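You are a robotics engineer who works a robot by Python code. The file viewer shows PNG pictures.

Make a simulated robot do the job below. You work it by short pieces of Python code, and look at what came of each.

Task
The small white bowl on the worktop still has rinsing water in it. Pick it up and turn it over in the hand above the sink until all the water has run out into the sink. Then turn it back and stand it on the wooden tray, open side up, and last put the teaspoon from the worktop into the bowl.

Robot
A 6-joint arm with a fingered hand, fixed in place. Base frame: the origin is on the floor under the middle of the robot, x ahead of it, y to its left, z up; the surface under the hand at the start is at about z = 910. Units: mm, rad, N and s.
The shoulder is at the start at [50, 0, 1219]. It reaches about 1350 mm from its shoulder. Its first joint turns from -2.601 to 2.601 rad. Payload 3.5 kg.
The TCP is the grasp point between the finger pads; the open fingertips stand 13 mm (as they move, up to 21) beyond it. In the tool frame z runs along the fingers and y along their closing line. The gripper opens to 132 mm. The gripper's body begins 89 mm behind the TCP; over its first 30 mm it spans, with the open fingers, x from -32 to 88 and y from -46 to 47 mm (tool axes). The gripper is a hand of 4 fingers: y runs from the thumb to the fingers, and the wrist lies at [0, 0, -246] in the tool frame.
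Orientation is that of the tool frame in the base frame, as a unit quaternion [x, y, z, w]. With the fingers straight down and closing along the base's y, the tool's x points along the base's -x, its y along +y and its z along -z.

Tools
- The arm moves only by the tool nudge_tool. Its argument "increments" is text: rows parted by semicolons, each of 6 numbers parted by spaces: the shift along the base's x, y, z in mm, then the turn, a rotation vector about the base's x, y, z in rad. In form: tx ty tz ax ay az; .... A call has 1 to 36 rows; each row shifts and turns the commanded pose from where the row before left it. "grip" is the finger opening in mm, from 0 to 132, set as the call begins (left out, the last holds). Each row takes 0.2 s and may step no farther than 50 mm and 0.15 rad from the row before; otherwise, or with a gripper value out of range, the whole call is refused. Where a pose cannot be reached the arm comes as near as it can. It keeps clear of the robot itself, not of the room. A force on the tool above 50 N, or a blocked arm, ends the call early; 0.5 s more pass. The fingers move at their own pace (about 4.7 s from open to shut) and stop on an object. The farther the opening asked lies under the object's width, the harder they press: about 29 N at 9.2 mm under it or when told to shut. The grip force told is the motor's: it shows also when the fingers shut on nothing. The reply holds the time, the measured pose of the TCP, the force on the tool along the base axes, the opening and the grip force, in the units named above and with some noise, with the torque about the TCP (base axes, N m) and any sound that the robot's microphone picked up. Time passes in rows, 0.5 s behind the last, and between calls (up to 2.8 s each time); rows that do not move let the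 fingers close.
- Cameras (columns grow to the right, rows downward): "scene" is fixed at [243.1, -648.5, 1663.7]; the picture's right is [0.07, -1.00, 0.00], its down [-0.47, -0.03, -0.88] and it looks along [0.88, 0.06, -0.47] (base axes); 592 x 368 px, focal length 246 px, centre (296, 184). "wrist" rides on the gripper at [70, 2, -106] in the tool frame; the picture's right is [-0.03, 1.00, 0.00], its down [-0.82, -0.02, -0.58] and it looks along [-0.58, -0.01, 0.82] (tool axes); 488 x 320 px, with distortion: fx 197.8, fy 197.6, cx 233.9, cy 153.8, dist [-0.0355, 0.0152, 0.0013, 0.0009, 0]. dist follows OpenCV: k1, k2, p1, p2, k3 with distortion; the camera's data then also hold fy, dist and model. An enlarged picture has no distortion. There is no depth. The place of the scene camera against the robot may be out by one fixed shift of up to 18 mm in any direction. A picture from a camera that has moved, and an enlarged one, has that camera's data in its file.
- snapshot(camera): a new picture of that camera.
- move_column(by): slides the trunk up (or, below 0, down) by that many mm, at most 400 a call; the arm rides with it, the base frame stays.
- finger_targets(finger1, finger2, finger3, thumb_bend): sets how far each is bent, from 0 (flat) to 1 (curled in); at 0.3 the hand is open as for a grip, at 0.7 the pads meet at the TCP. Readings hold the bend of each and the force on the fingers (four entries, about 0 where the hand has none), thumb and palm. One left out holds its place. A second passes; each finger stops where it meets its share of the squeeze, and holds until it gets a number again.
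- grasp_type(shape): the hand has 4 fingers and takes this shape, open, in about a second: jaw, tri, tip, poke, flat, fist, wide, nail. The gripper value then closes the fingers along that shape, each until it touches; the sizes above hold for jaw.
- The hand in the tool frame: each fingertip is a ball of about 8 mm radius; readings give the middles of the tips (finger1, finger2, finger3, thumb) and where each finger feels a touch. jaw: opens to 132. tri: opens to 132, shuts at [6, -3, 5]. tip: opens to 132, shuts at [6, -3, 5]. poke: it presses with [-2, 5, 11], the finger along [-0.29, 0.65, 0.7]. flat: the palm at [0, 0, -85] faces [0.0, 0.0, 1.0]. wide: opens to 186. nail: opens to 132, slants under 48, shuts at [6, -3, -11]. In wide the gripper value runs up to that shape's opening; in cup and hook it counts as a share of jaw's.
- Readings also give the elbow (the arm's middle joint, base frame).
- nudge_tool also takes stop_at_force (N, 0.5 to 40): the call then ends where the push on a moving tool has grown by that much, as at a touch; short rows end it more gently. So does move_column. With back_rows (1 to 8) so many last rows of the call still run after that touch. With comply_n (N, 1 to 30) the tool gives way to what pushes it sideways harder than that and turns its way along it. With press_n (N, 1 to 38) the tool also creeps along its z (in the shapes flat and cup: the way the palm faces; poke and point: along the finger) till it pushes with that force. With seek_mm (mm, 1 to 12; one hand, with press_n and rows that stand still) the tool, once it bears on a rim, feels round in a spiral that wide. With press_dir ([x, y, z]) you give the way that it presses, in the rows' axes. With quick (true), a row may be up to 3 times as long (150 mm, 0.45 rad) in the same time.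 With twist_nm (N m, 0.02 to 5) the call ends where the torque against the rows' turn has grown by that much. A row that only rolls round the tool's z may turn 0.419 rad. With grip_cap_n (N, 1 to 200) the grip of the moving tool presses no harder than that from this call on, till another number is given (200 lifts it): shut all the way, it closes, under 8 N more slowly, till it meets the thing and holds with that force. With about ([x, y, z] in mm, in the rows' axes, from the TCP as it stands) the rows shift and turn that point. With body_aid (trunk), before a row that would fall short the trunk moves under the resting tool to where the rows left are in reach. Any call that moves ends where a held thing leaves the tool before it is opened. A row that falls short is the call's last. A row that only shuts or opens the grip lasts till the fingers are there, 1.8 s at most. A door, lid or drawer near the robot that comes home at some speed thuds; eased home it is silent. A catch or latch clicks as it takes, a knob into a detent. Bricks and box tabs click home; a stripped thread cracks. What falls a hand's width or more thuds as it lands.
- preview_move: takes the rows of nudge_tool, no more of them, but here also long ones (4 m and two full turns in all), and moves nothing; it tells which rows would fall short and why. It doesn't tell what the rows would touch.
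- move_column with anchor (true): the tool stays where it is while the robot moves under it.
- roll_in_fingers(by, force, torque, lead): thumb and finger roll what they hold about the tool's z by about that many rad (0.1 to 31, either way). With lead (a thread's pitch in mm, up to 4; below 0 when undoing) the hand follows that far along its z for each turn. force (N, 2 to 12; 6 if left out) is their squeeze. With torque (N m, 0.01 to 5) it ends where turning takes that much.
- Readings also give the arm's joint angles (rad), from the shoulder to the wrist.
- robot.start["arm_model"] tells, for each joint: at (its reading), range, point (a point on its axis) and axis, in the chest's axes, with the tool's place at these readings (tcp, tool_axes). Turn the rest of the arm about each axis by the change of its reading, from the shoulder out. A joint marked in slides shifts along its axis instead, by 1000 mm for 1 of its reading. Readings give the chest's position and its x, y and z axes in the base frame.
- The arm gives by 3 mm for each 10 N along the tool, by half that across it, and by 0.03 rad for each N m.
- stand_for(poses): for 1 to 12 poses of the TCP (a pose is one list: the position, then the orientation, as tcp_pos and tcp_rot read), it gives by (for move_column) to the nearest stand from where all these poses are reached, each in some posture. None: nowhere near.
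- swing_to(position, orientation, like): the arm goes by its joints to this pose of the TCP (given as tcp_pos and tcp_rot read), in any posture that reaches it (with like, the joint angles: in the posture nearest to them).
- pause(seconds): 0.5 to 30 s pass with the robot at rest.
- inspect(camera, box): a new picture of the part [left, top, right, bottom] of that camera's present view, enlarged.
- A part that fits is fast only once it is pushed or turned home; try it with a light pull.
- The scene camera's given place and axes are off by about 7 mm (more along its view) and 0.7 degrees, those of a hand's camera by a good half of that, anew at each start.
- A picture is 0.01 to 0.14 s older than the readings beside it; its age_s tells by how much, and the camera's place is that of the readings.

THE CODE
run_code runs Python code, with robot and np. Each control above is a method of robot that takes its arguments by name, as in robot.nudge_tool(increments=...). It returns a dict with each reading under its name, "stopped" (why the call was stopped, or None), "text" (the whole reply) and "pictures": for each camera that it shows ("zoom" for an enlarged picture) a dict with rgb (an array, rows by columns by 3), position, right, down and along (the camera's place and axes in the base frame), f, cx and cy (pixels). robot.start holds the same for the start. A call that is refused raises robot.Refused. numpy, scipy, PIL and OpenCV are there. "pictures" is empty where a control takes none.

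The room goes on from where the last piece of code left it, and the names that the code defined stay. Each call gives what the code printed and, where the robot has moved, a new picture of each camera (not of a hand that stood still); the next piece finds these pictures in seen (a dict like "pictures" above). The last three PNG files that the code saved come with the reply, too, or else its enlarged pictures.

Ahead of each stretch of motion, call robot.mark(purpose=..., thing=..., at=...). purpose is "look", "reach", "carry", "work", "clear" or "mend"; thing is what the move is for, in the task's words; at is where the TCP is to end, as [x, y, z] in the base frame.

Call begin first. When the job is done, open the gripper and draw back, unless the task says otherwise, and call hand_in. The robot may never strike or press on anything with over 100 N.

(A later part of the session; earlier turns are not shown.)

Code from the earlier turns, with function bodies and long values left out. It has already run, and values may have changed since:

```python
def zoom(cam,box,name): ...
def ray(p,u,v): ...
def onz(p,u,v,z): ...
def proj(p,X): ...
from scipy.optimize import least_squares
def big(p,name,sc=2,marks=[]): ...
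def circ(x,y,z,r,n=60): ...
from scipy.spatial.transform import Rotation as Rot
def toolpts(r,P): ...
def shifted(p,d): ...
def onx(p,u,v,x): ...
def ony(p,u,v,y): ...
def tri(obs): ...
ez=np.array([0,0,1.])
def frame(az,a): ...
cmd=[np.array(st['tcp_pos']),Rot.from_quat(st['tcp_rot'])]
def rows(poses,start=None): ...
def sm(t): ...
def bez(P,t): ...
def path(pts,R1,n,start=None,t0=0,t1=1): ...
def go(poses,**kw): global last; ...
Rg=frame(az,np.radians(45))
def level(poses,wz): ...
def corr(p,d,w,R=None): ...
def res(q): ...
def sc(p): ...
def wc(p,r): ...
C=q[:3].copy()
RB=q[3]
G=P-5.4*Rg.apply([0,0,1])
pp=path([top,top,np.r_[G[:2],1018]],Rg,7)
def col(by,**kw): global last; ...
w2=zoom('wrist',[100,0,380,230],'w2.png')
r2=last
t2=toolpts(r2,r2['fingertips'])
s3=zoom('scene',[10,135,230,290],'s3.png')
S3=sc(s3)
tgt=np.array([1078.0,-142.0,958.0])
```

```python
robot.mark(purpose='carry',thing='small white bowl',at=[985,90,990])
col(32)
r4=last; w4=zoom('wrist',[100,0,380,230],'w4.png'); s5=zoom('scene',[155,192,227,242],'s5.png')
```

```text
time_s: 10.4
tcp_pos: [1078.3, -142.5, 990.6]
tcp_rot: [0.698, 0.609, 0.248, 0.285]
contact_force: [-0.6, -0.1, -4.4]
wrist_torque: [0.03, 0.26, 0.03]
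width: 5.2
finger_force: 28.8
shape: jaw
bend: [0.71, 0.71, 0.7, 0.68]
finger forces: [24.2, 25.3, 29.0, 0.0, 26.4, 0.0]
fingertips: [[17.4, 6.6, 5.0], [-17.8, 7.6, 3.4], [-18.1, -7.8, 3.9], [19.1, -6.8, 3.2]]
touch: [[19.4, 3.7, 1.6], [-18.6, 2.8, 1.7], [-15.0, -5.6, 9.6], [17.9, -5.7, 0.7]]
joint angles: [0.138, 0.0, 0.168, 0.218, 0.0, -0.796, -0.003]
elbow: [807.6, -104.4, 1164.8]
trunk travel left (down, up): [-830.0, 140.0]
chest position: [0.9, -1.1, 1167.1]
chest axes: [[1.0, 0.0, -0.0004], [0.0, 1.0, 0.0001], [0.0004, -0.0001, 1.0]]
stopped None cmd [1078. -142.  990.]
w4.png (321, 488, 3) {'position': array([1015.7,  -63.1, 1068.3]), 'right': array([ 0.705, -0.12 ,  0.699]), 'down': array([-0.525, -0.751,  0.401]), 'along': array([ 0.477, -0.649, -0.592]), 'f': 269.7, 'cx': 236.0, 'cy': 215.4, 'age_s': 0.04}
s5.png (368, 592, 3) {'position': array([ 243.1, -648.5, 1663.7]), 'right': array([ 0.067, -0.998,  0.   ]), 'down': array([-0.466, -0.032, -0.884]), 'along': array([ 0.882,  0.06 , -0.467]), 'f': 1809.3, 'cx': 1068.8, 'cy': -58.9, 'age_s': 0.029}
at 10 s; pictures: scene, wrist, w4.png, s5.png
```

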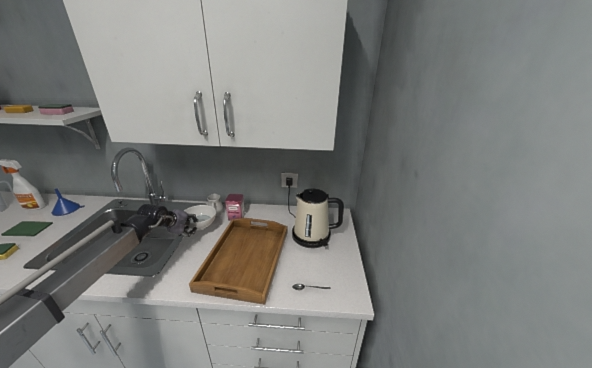

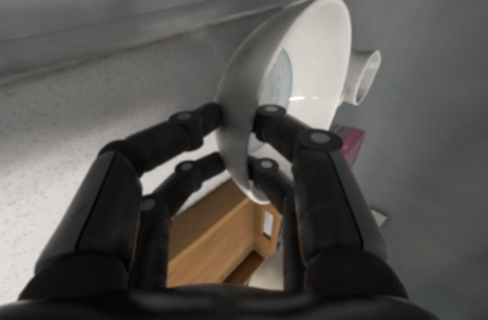

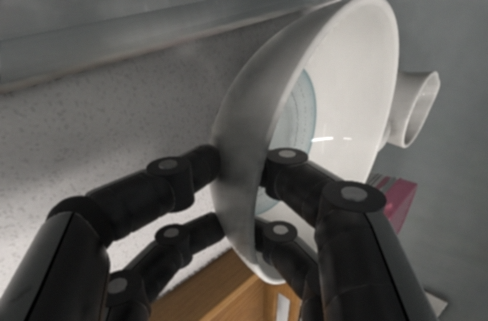

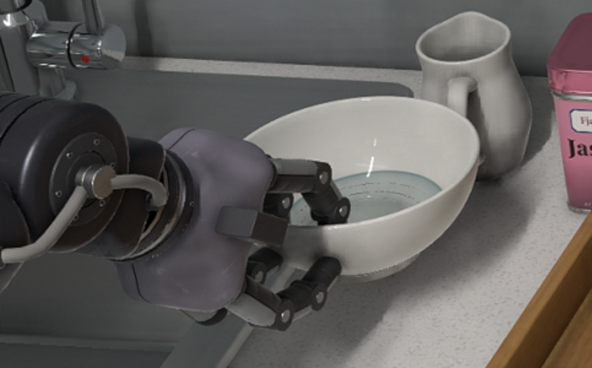

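```python
cT=Rg.inv().apply(C-np.array([1078.2,-142.7,957.8])); nT=Rg.inv().apply(ez); print(cT,nT)
def jpose(cxy,j5,j7,W,a=np.radians(45),off=None):
    off=cT if off is None else off
    A=0.
    for _ in range(30):
        R=Rot.from_rotvec(ez*A)*Rot.from_rotvec([j5,0,0])*frame(0,a)*Rot.from_rotvec(ez*j7)
        w=np.r_[cxy[:2],0]-R.apply(off+[0,0,246.3]); A=np.arctan2(w[1],w[0]-50)
    w[2]=W
    return w+R.apply([0,0,246.3]),R
def Wz(): return (cmd[0]+cmd[1].apply([0,0,-246.3]))[2]
def turn(s_,W):
    return jpose(np.array([1075,140])+sm((s_-0.35)/0.6)*np.array([-55,-30]),np.radians(140)*s_,np.radians(50)*s_,W)
W=Wz(); print(W)
for s_ in np.linspace(0,1,11):
    p,R=turn(s_,W-55); n_=R.apply(nT); c=p+R.apply(cT); d=-ez+n_*n_[2]; d/=np.linalg.norm(d)+1e-9
    print(round(s_,1),'tilt',np.degrees(np.arccos(min(1,n_[2]))).round(),'tcp',p.round(),'c',c.round(),'lip',(c+RB*d).round(),'foot',(c-68*n_).round(),'wrist',(p-246*R.apply(ez)).round())
c0=cmd[0]+cmd[1].apply(cT)
pp=[jpose(bez([c0[:2],[1095,-40],[1075,140]],sm(i/16)),0,0,W) for i in range(1,17)]
r=robot.preview_move(increments=rows(pp)); print(r['text'])
if 'every row is in reach' in r:
    robot.mark(purpose='carry',thing='small white bowl',at=(pp[-1][0]-55*ez).round(1).tolist())
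    go(pp); col(-55)
```

```text
[ 1.346 61.812 32.76 ] [ 0.     0.707 -0.707]
1164.1604002062468
0.0 tilt 0.0 tcp [1009.  130.  935.] c [1075.  140.  956.] lip [1075.  140.  956.] foot [1075.  140.  888.] wrist [ 837.  106. 1109.]
0.1 tilt 18.0 tcp [1008.  142.  940.] c [1075.  140.  959.] lip [1082.   69.  937.] foot [1073.  160.  894.] wrist [ 839.   82. 1109.]
0.2 tilt 35.0 tcp [1008.  153.  955.] c [1075.  140.  969.] lip [1079.   79.  926.] foot [1073.  179.  913.] wrist [ 840.   59. 1109.]
0.3 tilt 53.0 tcp [1008.  161.  980.] c [1075.  140.  984.] lip [1076.   95.  925.] foot [1074.  194.  943.] wrist [ 840.   37. 1109.]
0.4 tilt 70.0 tcp [1009.  164. 1012.] c [1074.  139. 1005.] lip [1074.  114.  935.] foot [1075.  203.  982.] wrist [ 838.   17. 1109.]
0.5 tilt 87.0 tcp [1003.  160. 1050.] c [1066.  135. 1032.] lip [1066.  132.  957.] foot [1070.  203. 1029.] wrist [ 829.   -3. 1109.]
0.6 tilt 105.0 tcp [ 993.  149. 1091.] c [1054.  129. 1063.] lip [1056.  148.  991.] foot [1061.  194. 1080.] wrist [ 815.  -20. 1109.]
0.7 tilt 122.0 tcp [ 982.  132. 1133.] c [1041.  121. 1098.] lip [1047.  160. 1034.] foot [1049.  178. 1133.] wrist [ 800.  -32. 1109.]
0.8 tilt 139.0 tcp [ 971.  113. 1174.] c [1029.  115. 1134.] lip [1041.  169. 1085.] foot [1039.  158. 1186.] wrist [ 789.  -39. 1109.]
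0.9 tilt 155.0 tcp [ 965.   95. 1212.] c [1021.  111. 1172.] lip [1048.  173. 1140.] foot [1032.  137. 1234.] wrist [ 785.  -37. 1109.]
1.0 tilt 168.0 tcp [ 967.   80. 1243.] c [1020.  110. 1208.] lip [1083.  147. 1193.] foot [1032.  117. 1275.] wrist [ 789.  -26. 1109.]
every row is in reach
fingertips at the last pose, as now bent (base frame): [[1014.0, 148.0, 992.0], [1019.0, 113.0, 992.0], [1009.0, 111.0, 981.0], [1004.0, 148.0, 983.0]]
time_s: 14.5
tcp_pos: [1009.9, 129.1, 989.1]
tcp_rot: [0.61, 0.696, 0.284, 0.252]
contact_force: [0.8, 0.5, -3.5]
wrist_torque: [-0.04, 0.27, -0.02]
width: 5.1
finger_force: 29.2
shape: jaw
bend: [0.71, 0.71, 0.7, 0.68]
finger forces: [23.9, 25.6, 29.2, 0.1, 26.4, 0.1]
fingertips: [[17.4, 6.6, 5.0], [-17.8, 7.6, 3.4], [-18.1, -7.8, 3.9], [19.1, -6.8, 3.2]]
touch: [[19.0, 2.5, 2.2], [-19.3, 2.9, 2.6], [-15.2, -5.1, 10.3], [17.5, -4.6, 0.6]]
joint angles: [-0.136, 0.0, 0.134, 0.18, -0.009, -0.791, 0.007]
elbow: [734.3, 93.3, 1163.8]
joints allow a turn about the tool's z of: [2.967, -2.967]
trunk travel left (down, up): [-830.0, 140.0]
chest position: [0.8, -0.0, 1165.3]
chest axes: [[1.0, 0.0, -0.0004], [0.0, 1.0, -0.0001], [0.0004, 0.0001, 1.0]]
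stopped None cmd [1008.912  129.702  990.   ] [0.608 0.696 0.288 0.252]
time_s: 15.7
tcp_pos: [1009.3, 128.2, 935.3]
tcp_rot: [0.61, 0.696, 0.284, 0.252]
contact_force: [-0.3, -0.1, -4.2]
wrist_torque: [-0.07, 0.27, -0.01]
width: 5.2
finger_force: 29.7
shape: jaw
bend: [0.71, 0.71, 0.7, 0.68]
finger forces: [23.7, 25.8, 29.4, 0.1, 26.8, 0.1]
fingertips: [[17.4, 6.6, 5.0], [-17.8, 7.6, 3.4], [-18.1, -7.8, 3.9], [17.7, -8.0, 3.2]]
touch: [[19.0, 3.1, 1.8], [-18.5, 2.8, 1.6], [-14.6, -5.0, 9.8], [18.1, -5.5, 0.8]]
joint angles: [-0.134, 0.0, 0.134, 0.18, -0.007, -0.791, 0.005]
elbow: [737.9, 94.0, 1110.3]
trunk travel left (down, up): [-775.0, 195.0]
chest position: [0.1, 0.5, 1110.0]
chest axes: [[1.0, 0.0, -0.0003], [0.0, 1.0, 0.0], [0.0003, 0.0, 1.0]]
stopped None cmd [1008.912  129.702  935.   ]
at 16 s; pictures: scene, wrist
```

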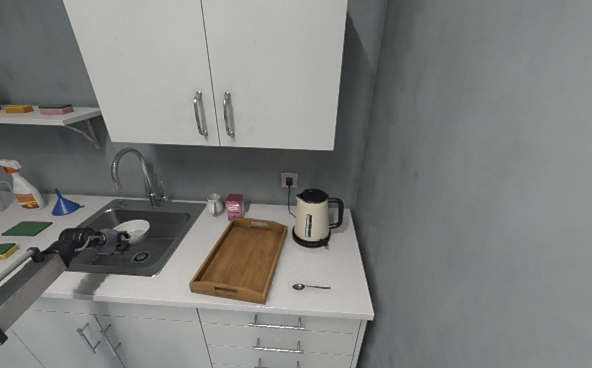

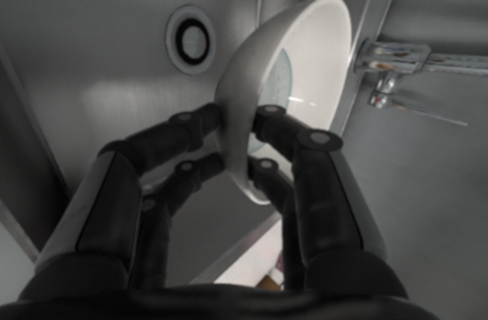

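```python
from scipy.interpolate import PchipInterpolator
def turn(s_,W):
    return jpose(np.array([1075,140])+sm((s_-0.18)/0.57)*np.array([-58,-30]),np.radians(140)*s_,np.radians(50)*s_,W)
W=Wz()
prof=PchipInterpolator([-1,0,7,22,33,36,37],[0,0,0.22,0.52,0.95,1,1])
pp=[turn(float(prof(i)),W) for i in range(1,37)]
r=robot.preview_move(increments=rows(pp)); print(r['text'])
if 'every row is in reach' in r:
    robot.mark(purpose='work',thing='small white bowl',at=pp[-1][0].round(1).tolist())
    go(pp)
    r5=last; w5=zoom('wrist',[100,0,380,230],'w5.png'); s6=zoom('scene',[50,130,230,290],'s6.png')
```

```text
every row is in reach
fingertips at the last pose, as now bent (base frame): [[980.0, 67.0, 1238.0], [961.0, 98.0, 1238.0], [954.0, 94.0, 1251.0], [972.0, 63.0, 1250.0]]
time_s: 23.8
tcp_pos: [964.6, 78.1, 1243.5]
tcp_rot: [-0.416, 0.234, -0.433, 0.765]
contact_force: [-0.8, 0.2, -2.8]
wrist_torque: [-0.11, 0.18, -0.01]
width: 5.6
finger_force: 28.9
shape: jaw
bend: [0.71, 0.72, 0.7, 0.68]
finger forces: [26.1, 26.4, 29.4, 0.0, 27.0, 0.0]
fingertips: [[17.9, 6.5, 3.7], [-18.2, 5.7, 3.0], [-18.1, -7.8, 3.9], [19.6, -8.0, 4.3]]
touch: [[19.2, 2.0, 1.9], [-19.4, 0.9, 2.3], [-19.2, -5.5, 2.4], [17.6, -7.1, -3.0]]
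joint angles: [0.038, 0.0, 0.11, 0.148, 2.438, -0.794, 0.878]
elbow: [684.4, -23.1, 1109.2]
joints allow a turn about the tool's z of: [2.094, -3.84]
trunk travel left (down, up): [-775.0, 195.0]
chest position: [0.6, -0.3, 1109.0]
chest axes: [[1.0, 0.0, -0.0003], [0.0, 1.0, 0.0], [0.0003, 0.0, 1.0]]
stopped None cmd [ 963.92    79.875 1242.575] [ 0.416 -0.237  0.433 -0.764]
w5.png (321, 488, 3) {'position': array([ 925. ,  -27.7, 1184. ]), 'right': array([ 0.454,  0.301, -0.839]), 'down': array([-0.845,  0.444, -0.298]), 'along': array([0.283, 0.844, 0.456]), 'f': 269.7, 'cx': 236.0, 'cy': 215.4, 'age_s': 0.024}
s6.png (368, 592, 3) {'position': array([ 243.1, -648.5, 1663.7]), 'right': array([ 0.067, -0.998,  0.   ]), 'down': array([-0.466, -0.032, -0.884]), 'along': array([ 0.882,  0.06 , -0.467]), 'f': 565.4, 'cx': 654.8, 'cy': 124.2, 'age_s': 0.047}
at 24 s; pictures: scene, wrist, w5.png, s6.png
```

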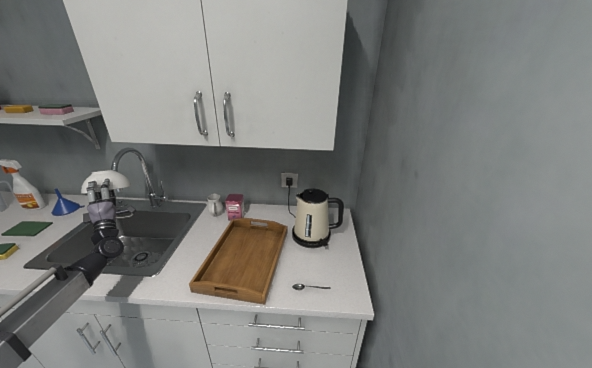

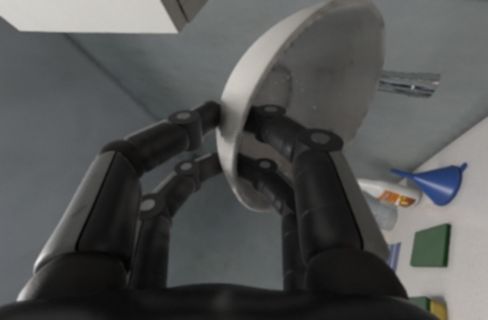

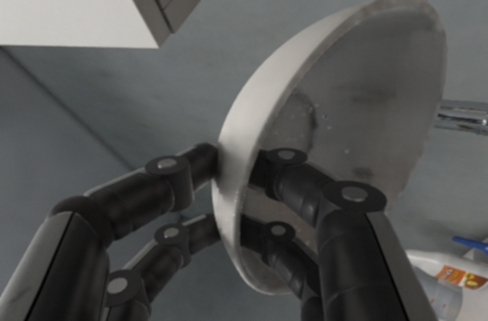

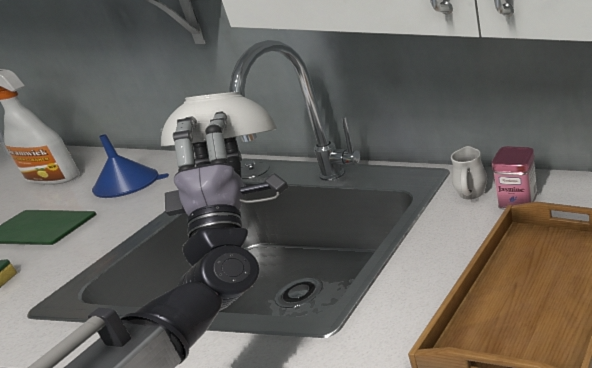

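```python
def rimfit(obsl,r,c0,n0):
    R=Rot.from_quat(r['tcp_rot']); p=np.array(r['tcp_pos'])
    t=np.linspace(0,2*np.pi,1500); base=np.c_[np.cos(t),np.sin(t),0*t]*(RB-0.3)
    Q0=Rot.align_vectors([n0],[ez])[0]
    def pts(q): return p+R.apply(q[:3]+(Q0*Rot.from_rotvec([q[3],q[4],0])).apply(base))
    def res(q):
        out=[]
        for cam,o,sg in obsl:
            U=proj(cam,pts(q))
            for a in o:
                k=np.argmin(((U[:-1]-a)**2).sum(1)); d=U[k+1]-U[k]; d/=np.linalg.norm(d); e=a-U[k]
                out.append((d[0]*e[1]-d[1]*e[0])/sg)
        return out
    s=least_squares(res,np.r_[c0,0,0],x_scale=[1,1,1,.01,.01],diff_step=None)
    c=s.x[:3]; n=(Q0*Rot.from_rotvec([s.x[3],s.x[4],0])).apply(ez)
    print('c',c,'n',n,'angle',np.degrees(np.arctan2(n[1],-n[2])),'world n',R.apply(n),'tilt',np.degrees(np.arccos(R.apply(n)[2])),'depths',[round(float((c-np.array(f))@n),1) for f in r['fingertips']],'rms',np.std(s.fun))
    return c,n,pts(s.x)[::25]
big(wc(w5,r5),'a.png',3); big(wc(w4,r4),'b.png',3)
s7=zoom('scene',[70,160,150,210],'s7.png')
```

```text
s7.png (368, 592, 3) {'position': array([ 243.1, -648.5, 1663.7]), 'right': array([ 0.067, -0.998,  0.   ]), 'down': array([-0.466, -0.032, -0.884]), 'along': array([ 0.882,  0.06 , -0.467]), 'f': 1809.3, 'cx': 1665.0, 'cy': 176.6, 'age_s': 0.047}
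at 24 s; pictures: a.png, b.png, s7.png
```

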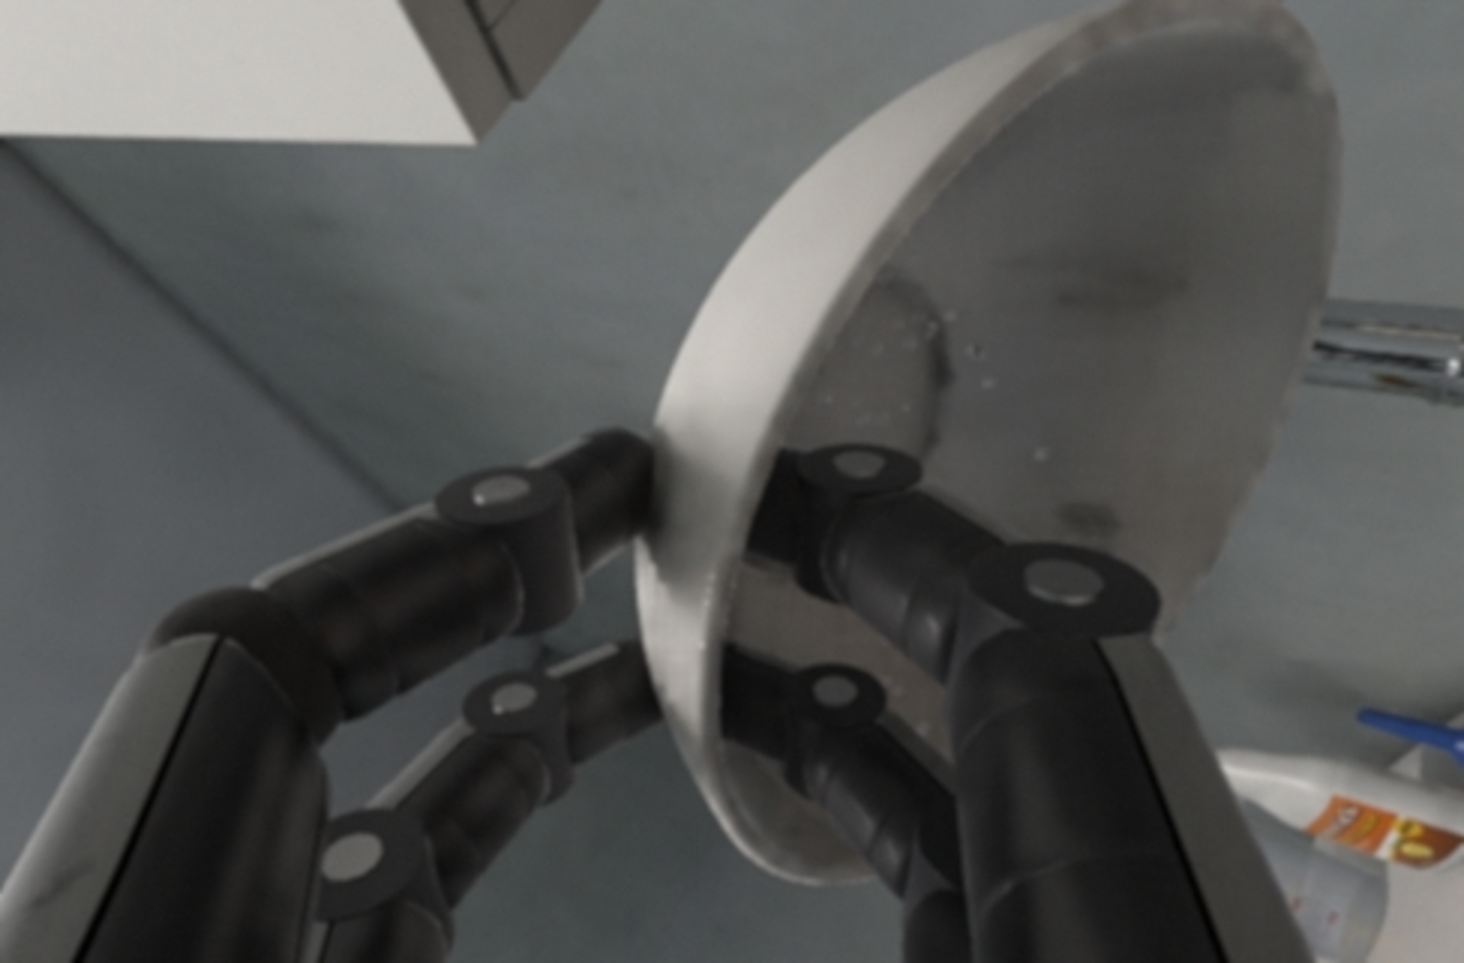

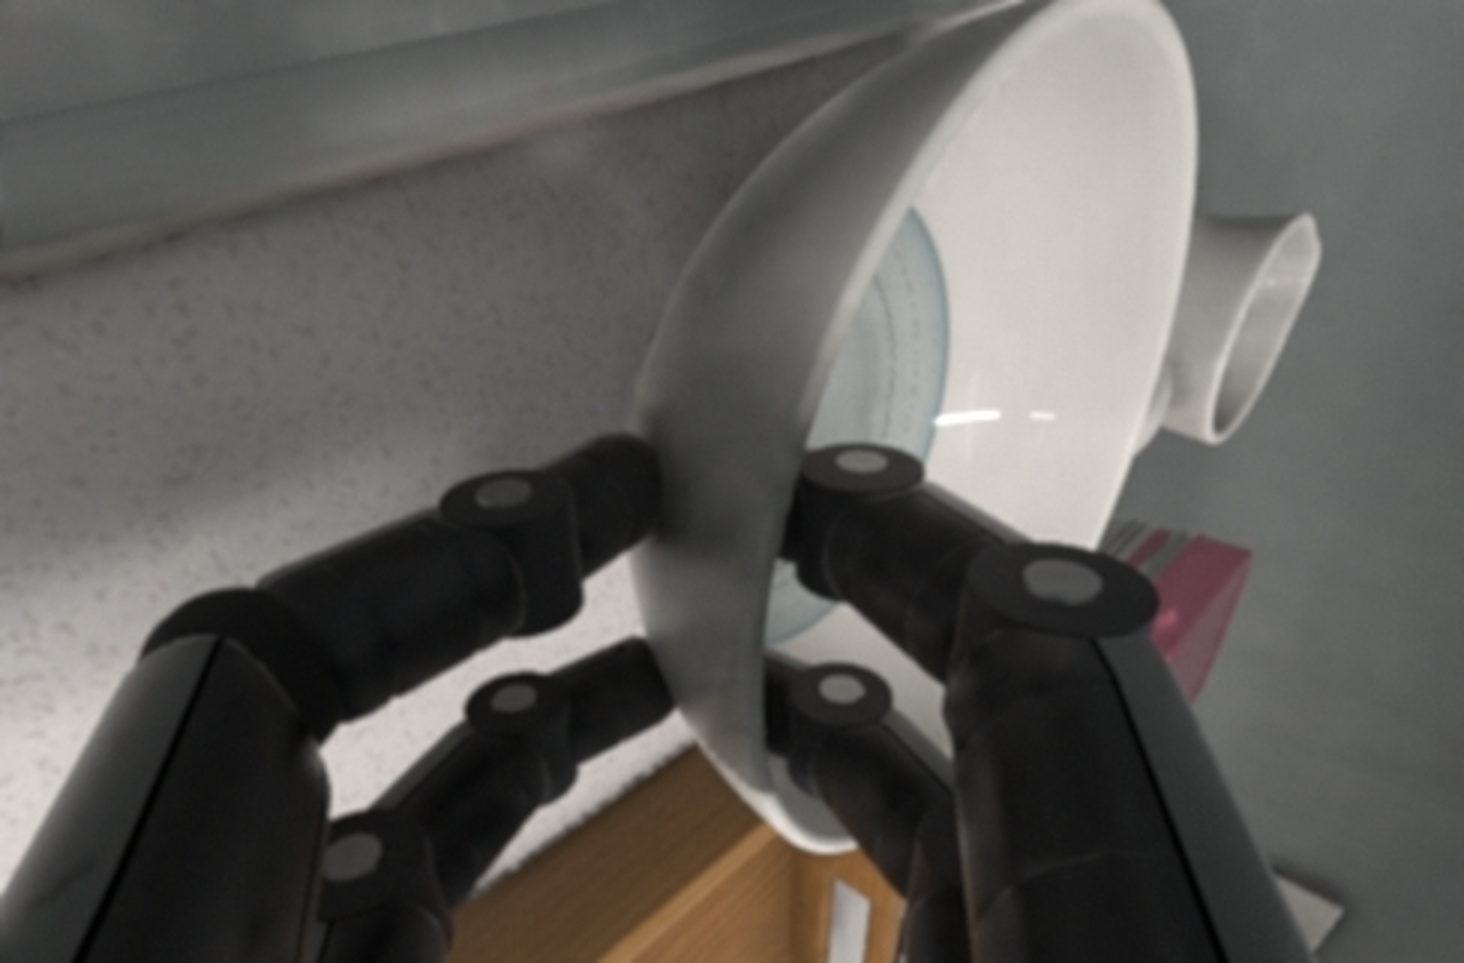

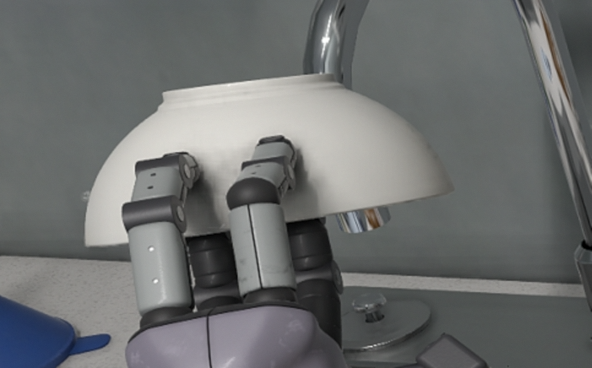

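```python
o4=np.array([(775,795),(758,700),(768,570),(797,430),(840,300),(900,180),(970,72),(1040,8),(1165,8),(1192,80),(1197,160),(1180,280),(1150,390),(1110,510),(825,854),(790,835)])/3
o5=np.array([(820,885),(760,860),(715,800),(699,700),(708,590),(738,480),(790,370),(860,250),(940,150),(1030,68),(1120,8),(1285,8),(1328,70),(1340,150),(1328,290),(1290,410),(1230,530),(1175,620)])/3
c4,n4,_=rimfit([(wc(w4,r4),o4,1)],r4,cT,nT)
c5,n5,_=rimfit([(wc(w5,r5),o5,1)],r5,cT,nT)
s8=zoom('scene',[180,205,300,310],'s8.png'); big(sc(s8),'a.png',2)
```

```text
c [ 2.156 61.419 32.02 ] n [ 0.003  0.735 -0.679] angle 47.273064716623246 world n [ 0.051 -0.003  0.999] tilt 2.9048584819897028 depths [21.9, 20.2, 31.8, 30.5] rms 0.8651765376015632
c [-0.077 64.098 17.51 ] n [-0.041  0.562 -0.826] angle 34.21051128297494 world n [-0.352 -0.166 -0.921] tilt 157.10859922090907 depths [21.7, 20.1, 28.4, 30.4] rms 0.5744480863419756
s8.png (368, 592, 3) {'position': array([ 243.1, -648.5, 1663.7]), 'right': array([ 0.067, -0.998,  0.   ]), 'down': array([-0.466, -0.032, -0.884]), 'along': array([ 0.882,  0.06 , -0.467]), 'f': 861.6, 'cx': 492.3, 'cy': -73.6, 'age_s': 0.047}
at 24 s; pictures: s8.png, a.png
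```

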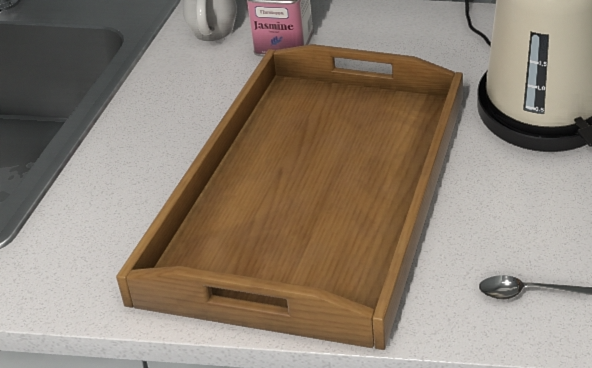

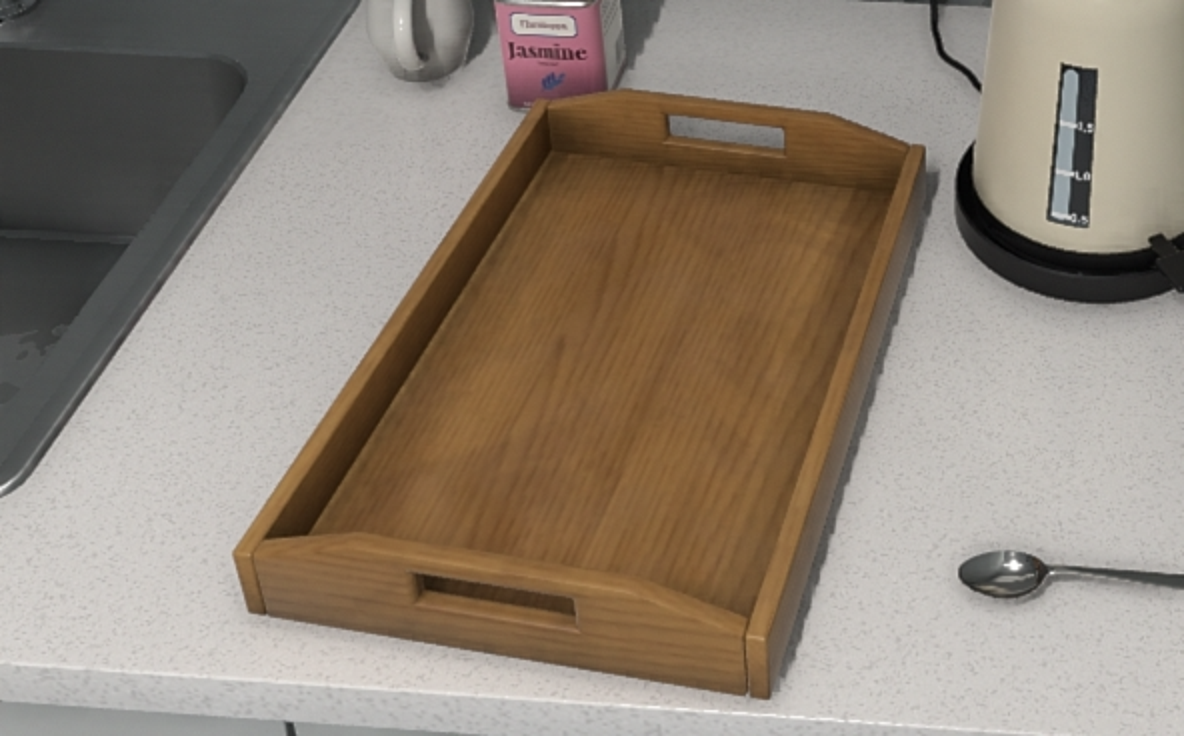

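```python
S8=sc(s8)
print([onz(S8,a/2,b/2,910).round() for a,b in[(248,612),(770,698)]])
for z in (950,955,960): print(z,[onz(S8,a/2,b/2,z).round() for a,b in[(233,553),(768,640),(925,146),(533,100),(548,102)]])
for z in (914,918,922): print('floor',z,onz(S8,552/2,151/2,z).round())
for z in (965,970,975): print('handle',z,[onz(S8,a/2,b/2,z).round() for a,b in[(355,540),(640,587)]])
W=Wz(); pp=[]
for i in range(1,23):
    k=sm(i/22); s_=1-k
    pp.append(jpose(np.array([1017,110])+sm((k-0.25)/0.75)*np.array([43,-35]),np.radians(140)*s_,np.radians(50)*s_,W,a=np.radians(45-3*k)))
r=robot.preview_move(increments=rows(pp)); print(r['text'])
print(max(np.linalg.norm([float(x) for x in a.split()][3:]) for a in rows(pp).split(';')))
```

```text
[array([ 816., -244.,  910.]), array([ 787., -511.,  910.])]
950 [array([ 818., -243.,  950.]), array([ 788., -512.,  950.]), array([1164., -549.,  950.]), array([1193., -279.,  950.]), array([1192., -289.,  950.])]
955 [array([ 814., -246.,  955.]), array([ 785., -513.,  955.]), array([1157., -550.,  955.]), array([1187., -281.,  955.]), array([1185., -292.,  955.])]
960 [array([ 810., -249.,  960.]), array([ 781., -514.,  960.]), array([1151., -550.,  960.]), array([1180., -284.,  960.]), array([1178., -294.,  960.])]
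floor 914 [1185. -290.  914.]
floor 918 [1180. -292.  918.]
floor 922 [1175. -294.  922.]
handle 965 [array([ 817., -306.,  965.]), array([ 801., -450.,  965.])]
handle 970 [array([ 813., -309.,  970.]), array([ 797., -451.,  970.])]
handle 975 [array([ 809., -311.,  975.]), array([ 793., -453.,  975.])]
every row is in reach
fingertips at the last pose, as now bent (base frame): [[998.0, 87.0, 927.0], [1000.0, 51.0, 927.0], [991.0, 50.0, 917.0], [988.0, 87.0, 917.0]]
0.21249557642454583
at 24 s; pictures: scene, wrist
```

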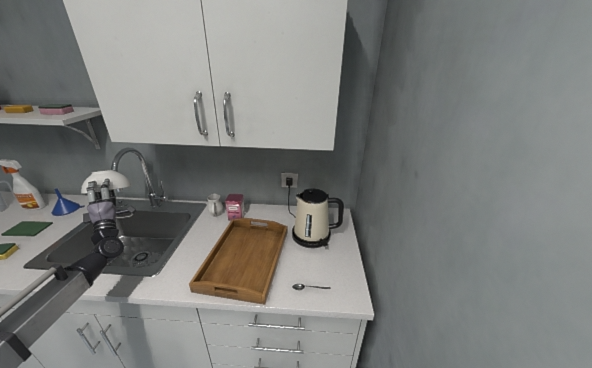

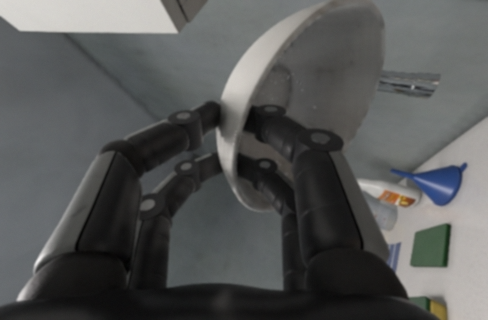

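```python
def trap(n,k):
    v=np.minimum(1,np.minimum(np.arange(n)+.5,np.arange(n)[::-1]+.5)/k); return np.cumsum(v)/v.sum()
pp=[jpose(np.array([1017,110])+sm((k-0.25)/0.75)*np.array([43,-35]),np.radians(140)*(1-k),np.radians(50)*(1-k),W,a=np.radians(45-3*k)) for k in trap(28,5)]
robot.mark(purpose='work',thing='small white bowl',at=pp[-1][0].round(1).tolist())
go(pp)
if not last['stopped'] and 'out of reach' not in last['text']:
    robot.mark(purpose='carry',thing='small white bowl',at=[955,-375,965])
    col(105)
r6=last; w6=zoom('wrist',[100,0,380,230],'w6.png'); s9=zoom('scene',[100,195,180,255],'s9.png'); big(w6,'a.png',3); big(s9,'b.png',2)
```

```text
time_s: 29.8
tcp_pos: [992.1, 68.4, 926.2]
tcp_rot: [0.635, 0.685, 0.261, 0.245]
contact_force: [0.7, 1.5, -3.8]
wrist_torque: [-0.05, 0.23, -0.01]
width: 5.6
finger_force: 29.2
shape: jaw
bend: [0.71, 0.71, 0.7, 0.68]
finger forces: [24.4, 24.9, 28.8, 0.0, 27.8, 0.0]
fingertips: [[17.6, 6.4, 4.7], [-17.6, 7.5, 3.4], [-18.1, -7.8, 3.9], [19.1, -7.1, 2.9]]
touch: [[19.1, 3.0, 1.9], [-19.0, 2.6, 2.3], [-17.6, -3.0, 6.9], [18.4, -4.4, 0.8]]
joint angles: [-0.073, 0.0, 0.133, 0.168, -0.002, -0.836, -0.003]
elbow: [728.8, 50.1, 1108.1]
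joints allow a turn about the tool's z of: [2.967, -2.967]
trunk travel left (down, up): [-775.0, 195.0]
chest position: [0.5, -0.3, 1108.8]
chest axes: [[1.0, 0.0, -0.0002], [0.0, 1.0, 0.0], [0.0002, 0.0, 1.0]]
stopped None cmd [992.422  68.722 926.124] [0.636 0.684 0.262 0.244]
time_s: 31.5
tcp_pos: [992.2, 68.6, 1030.4]
tcp_rot: [0.635, 0.684, 0.262, 0.245]
contact_force: [-0.3, 0.1, -2.8]
wrist_torque: [-0.04, 0.21, 0.0]
width: 5.6
finger_force: 28.7
shape: jaw
bend: [0.71, 0.71, 0.7, 0.68]
finger forces: [24.6, 25.3, 29.1, 0.0, 27.7, 0.0]
fingertips: [[17.6, 6.4, 4.7], [-17.6, 7.5, 3.4], [-18.1, -7.8, 3.9], [19.1, -7.1, 2.9]]
touch: [[19.9, 3.0, 1.6], [-19.1, 2.2, 2.6], [-15.8, -4.2, 7.8], [18.2, -2.8, 1.4]]
joint angles: [-0.072, 0.0, 0.133, 0.168, -0.002, -0.838, -0.003]
elbow: [728.7, 48.5, 1214.6]
trunk travel left (down, up): [-880.0, 90.0]
chest position: [-0.7, 0.6, 1213.3]
chest axes: [[1.0, 0.0, -0.0003], [0.0, 1.0, 0.0], [0.0003, 0.0, 1.0]]
stopped None cmd [ 992.422   68.722 1031.124]
w6.png (321, 488, 3) {'position': array([ 917.9,  132.3, 1111.9]), 'right': array([0.743, 0.032, 0.668]), 'down': array([-0.34 , -0.843,  0.418]), 'along': array([ 0.577, -0.537, -0.616]), 'f': 269.7, 'cx': 236.0, 'cy': 215.4, 'age_s': 0.028}
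s9.png (368, 592, 3) {'position': array([ 243.1, -648.5, 1663.7]), 'right': array([ 0.067, -0.998,  0.   ]), 'down': array([-0.466, -0.032, -0.884]), 'along': array([ 0.882,  0.06 , -0.467]), 'f': 1507.8, 'cx': 1252.8, 'cy': -67.5, 'age_s': 0.05}
at 32 s; pictures: scene, wrist, s9.png, a.png, b.png
```

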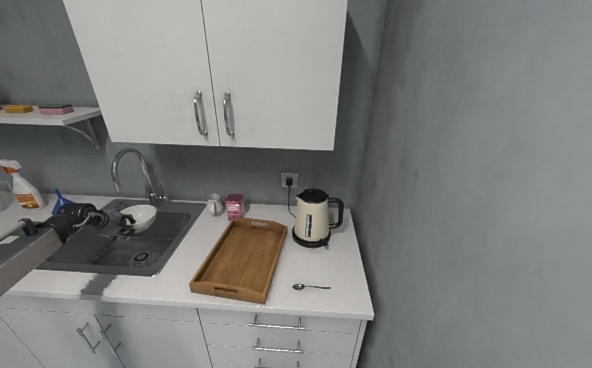

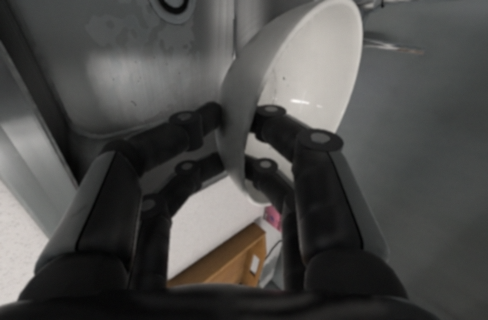

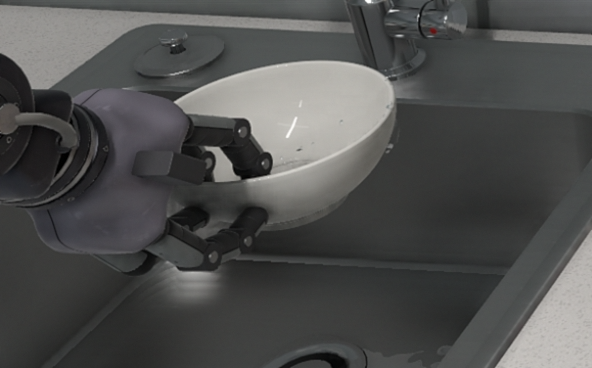

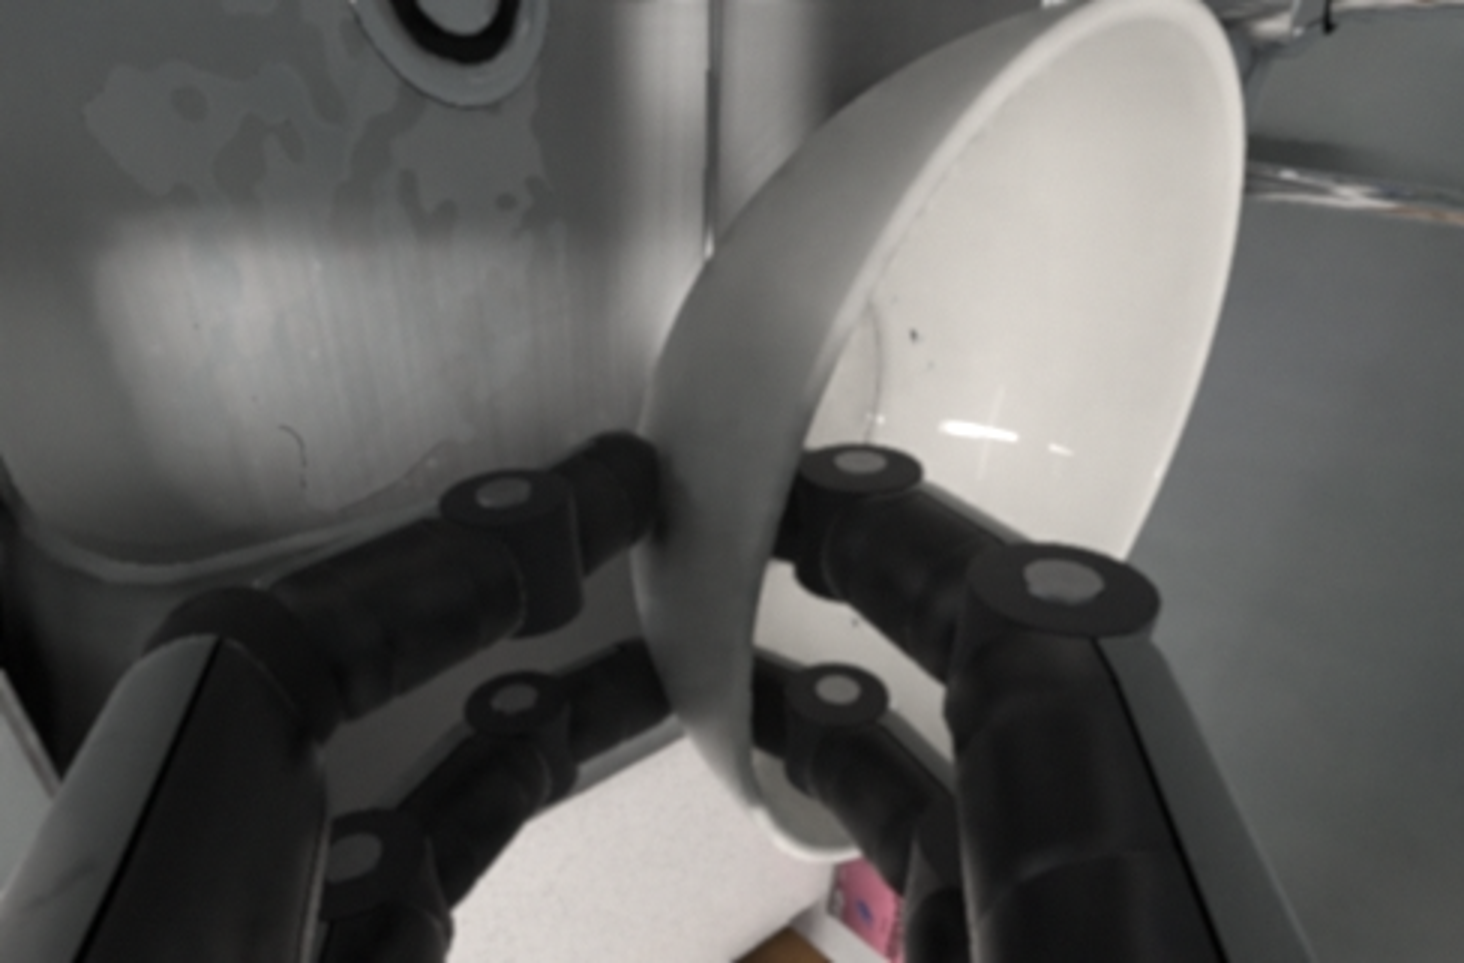

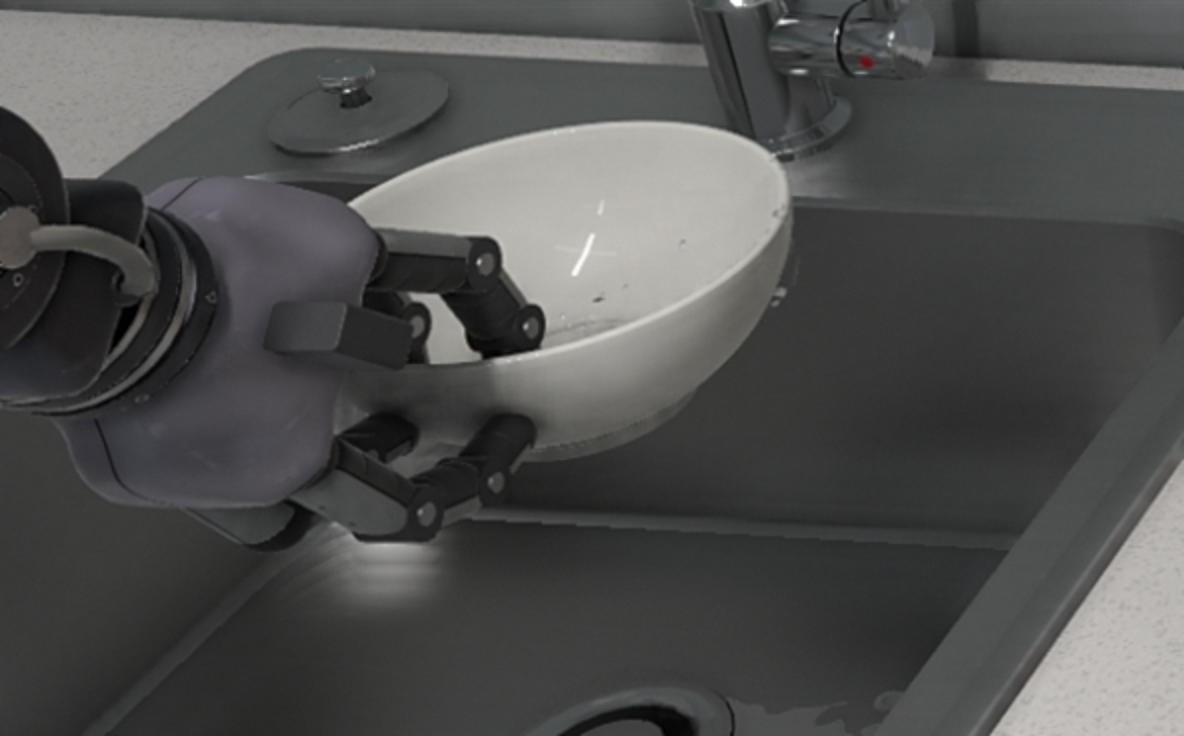

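```python
o6=np.array([(825,861),(785,845),(755,800),(743,700),(757,570),(792,440),(840,310),(905,185),(985,78),(1065,17),(1195,5),(1232,60),(1245,150),(1232,270),(1195,400),(1150,515)])/3
os6=np.array([(350,204),(420,168),(500,141),(580,125),(660,121),(730,131),(775,158),(791,195),(778,240),(735,283),(670,322),(590,350),(510,366)])/2
c6,n6,_=rimfit([(wc(w6,r6),o6,1)],r6,cT,nT)
c6,n6,_=rimfit([(wc(w6,r6),o6,1),(sc(s9),os6,2)],r6,cT,nT)
a6=np.arctan2(n6[1],-n6[2])+np.radians(0.3)
W=Wz(); CB=np.array([1015,-398.])
c0=cmd[0]+cmd[1].apply(c6)
pp=[jpose(c0[:2]+k*(CB-c0[:2]),0,0,W,a=np.radians(42)+k*(a6-np.radians(42)),off=c6) for k in trap(20,6)]
r=robot.preview_move(increments=rows(pp)); print(r['text'])
if 'every row is in reach' in r and abs(np.degrees(a6)-43)<4:
    robot.mark(purpose='carry',thing='small white bowl',at=[*pp[-1][0][:2].round(1).tolist(),966])
    go(pp)
    r7=last; w7=zoom('wrist',[100,0,380,230],'w7.png'); s10=zoom('scene',[180,205,300,310],'s10.png')
```

```text
c [-0.394 64.043 27.572] n [-0.011  0.682 -0.732] angle 42.96604182944004 world n [ 0.017 -0.008  1.   ] tilt 1.05248728558559 depths [22.8, 20.7, 31.4, 30.7] rms 0.8578303937479538
c [-0.613 63.86  28.312] n [-0.024  0.678 -0.734] angle 42.73179727700112 world n [ 0.013 -0.021  1.   ] tilt 1.4093561825821421 depths [22.1, 19.5, 30.3, 29.9] rms 1.1248875633541497
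every row is in reach
fingertips at the last pose, as now bent (base frame): [[968.0, -360.0, 1036.0], [955.0, -393.0, 1036.0], [944.0, -389.0, 1026.0], [959.0, -354.0, 1027.0]]
time_s: 36.0
tcp_pos: [953.7, -374.0, 1033.0]
tcp_rot: [0.774, 0.517, 0.202, 0.304]
contact_force: [0.3, 0.5, -3.1]
wrist_torque: [0.06, 0.19, 0.01]
width: 5.6
finger_force: 28.4
shape: jaw
bend: [0.71, 0.71, 0.7, 0.68]
finger forces: [24.2, 25.5, 29.4, 0.0, 28.4, 0.0]
fingertips: [[17.6, 6.4, 4.7], [-17.6, 7.5, 3.4], [-18.1, -7.8, 3.9], [17.9, -6.2, 2.8]]
touch: [[19.1, 3.3, 2.0], [-18.8, 3.4, 2.6], [-15.9, -4.1, 7.8], [17.5, -3.5, 0.8]]
joint angles: [0.391, 0.0, 0.15, 0.18, -0.005, -0.82, 0.005]
elbow: [707.3, -272.4, 1214.2]
joints allow a turn about the tool's z of: [2.967, -2.967]
trunk travel left (down, up): [-880.0, 90.0]
chest position: [-0.8, 0.4, 1213.4]
chest axes: [[1.0, 0.0, -0.0003], [0.0, 1.0, 0.0001], [0.0003, -0.0001, 1.0]]
stopped None cmd [ 954.204 -372.304 1034.121] [0.773 0.518 0.204 0.305]
w7.png (321, 488, 3) {'position': array([ 913.9, -280.9, 1113.9]), 'right': array([ 0.667, -0.302,  0.682]), 'down': array([-0.69 , -0.595,  0.412]), 'along': array([ 0.281, -0.745, -0.605]), 'f': 269.7, 'cx': 236.0, 'cy': 215.4, 'age_s': 0.046}
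s10.png (368, 592, 3) {'position': array([ 243.1, -648.5, 1663.7]), 'right': array([ 0.067, -0.998,  0.   ]), 'down': array([-0.466, -0.032, -0.884]), 'along': array([ 0.882,  0.06 , -0.467]), 'f': 861.6, 'cx': 492.3, 'cy': -73.6, 'age_s': 0.035}
at 36 s; pictures: scene, wrist, w7.png, s10.png
```

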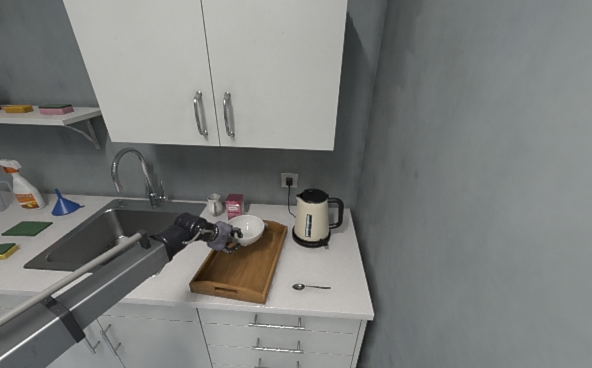

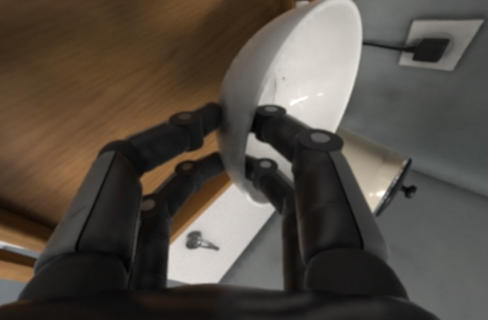

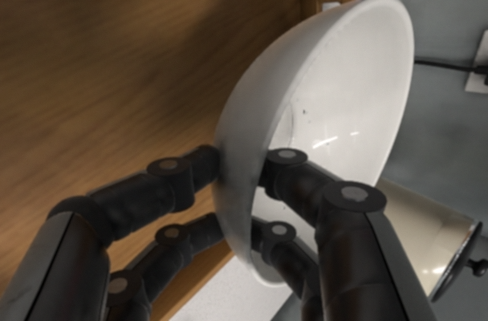

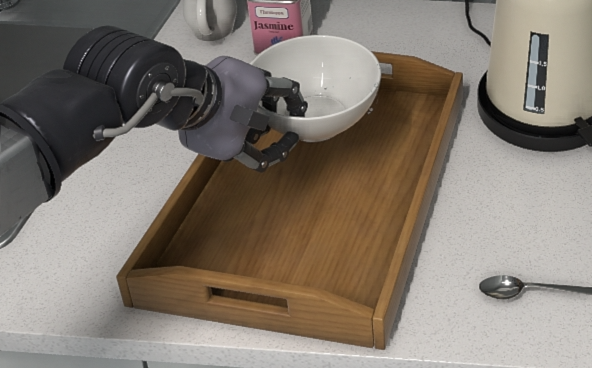

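```python
wsp1=zoom('wrist',[160,210,245,270],'wsp1.png')
col(-75,stop_at_force=3)
r8=last; w8=zoom('wrist',[100,0,380,230],'w8.png'); s11=zoom('scene',[200,210,290,275],'s11.png')
```

```text
wsp1.png (321, 488, 3) {'position': array([ 913.9, -280.9, 1113.9]), 'right': array([ 0.667, -0.302,  0.682]), 'down': array([-0.69 , -0.595,  0.412]), 'along': array([ 0.281, -0.745, -0.605]), 'f': 1033.5, 'cx': 410.7, 'cy': -294.4, 'age_s': 0.046}
time_s: 41.0
tcp_pos: [953.7, -372.7, 964.7]
tcp_rot: [0.774, 0.517, 0.202, 0.306]
contact_force: [0.6, 0.3, -1.1]
wrist_torque: [0.01, 0.12, 0.0]
width: 5.7
finger_force: 29.1
shape: jaw
bend: [0.71, 0.71, 0.71, 0.68]
finger forces: [23.4, 26.3, 30.2, 0.1, 28.7, 0.0]
fingertips: [[17.6, 6.4, 4.7], [-17.6, 7.5, 3.4], [-18.1, -7.8, 3.9], [17.9, -6.2, 2.8]]
touch: [[18.7, 3.3, 2.0], [-19.1, 3.2, 2.0], [-15.7, -3.8, 6.5], [17.8, -3.6, 0.4]]
joint angles: [0.389, 0.0, 0.15, 0.18, -0.007, -0.819, 0.005]
elbow: [705.9, -269.7, 1141.5]
trunk travel left (down, up): [-809.0, 161.0]
chest position: [-0.0, 0.4, 1143.9]
chest axes: [[1.0, 0.0, -0.0001], [0.0, 1.0, 0.0], [0.0001, 0.0, 1.0]]
stopped: the force on the tool changed by as much as was asked; the commanded pose is now the measured one
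stopped the force on the tool changed by as much as was asked; the commanded pose is now the measured one cmd [ 954.204 -372.304  965.821]
w8.png (321, 488, 3) {'position': array([ 914.2, -281.2, 1043.3]), 'right': array([ 0.666, -0.302,  0.682]), 'down': array([-0.691, -0.594,  0.412]), 'along': array([ 0.281, -0.745, -0.605]), 'f': 269.7, 'cx': 236.0, 'cy': 215.4, 'age_s': 0.039}
s11.png (368, 592, 3) {'position': array([ 243.1, -648.5, 1663.7]), 'right': array([ 0.067, -0.998,  0.   ]), 'down': array([-0.466, -0.032, -0.884]), 'along': array([ 0.882,  0.06 , -0.467]), 'f': 1391.8, 'cx': 584.7, 'cy': -147.2, 'age_s': 0.028}
at 41 s; pictures: scene, wrist, wsp1.png, w8.png, s11.png
```

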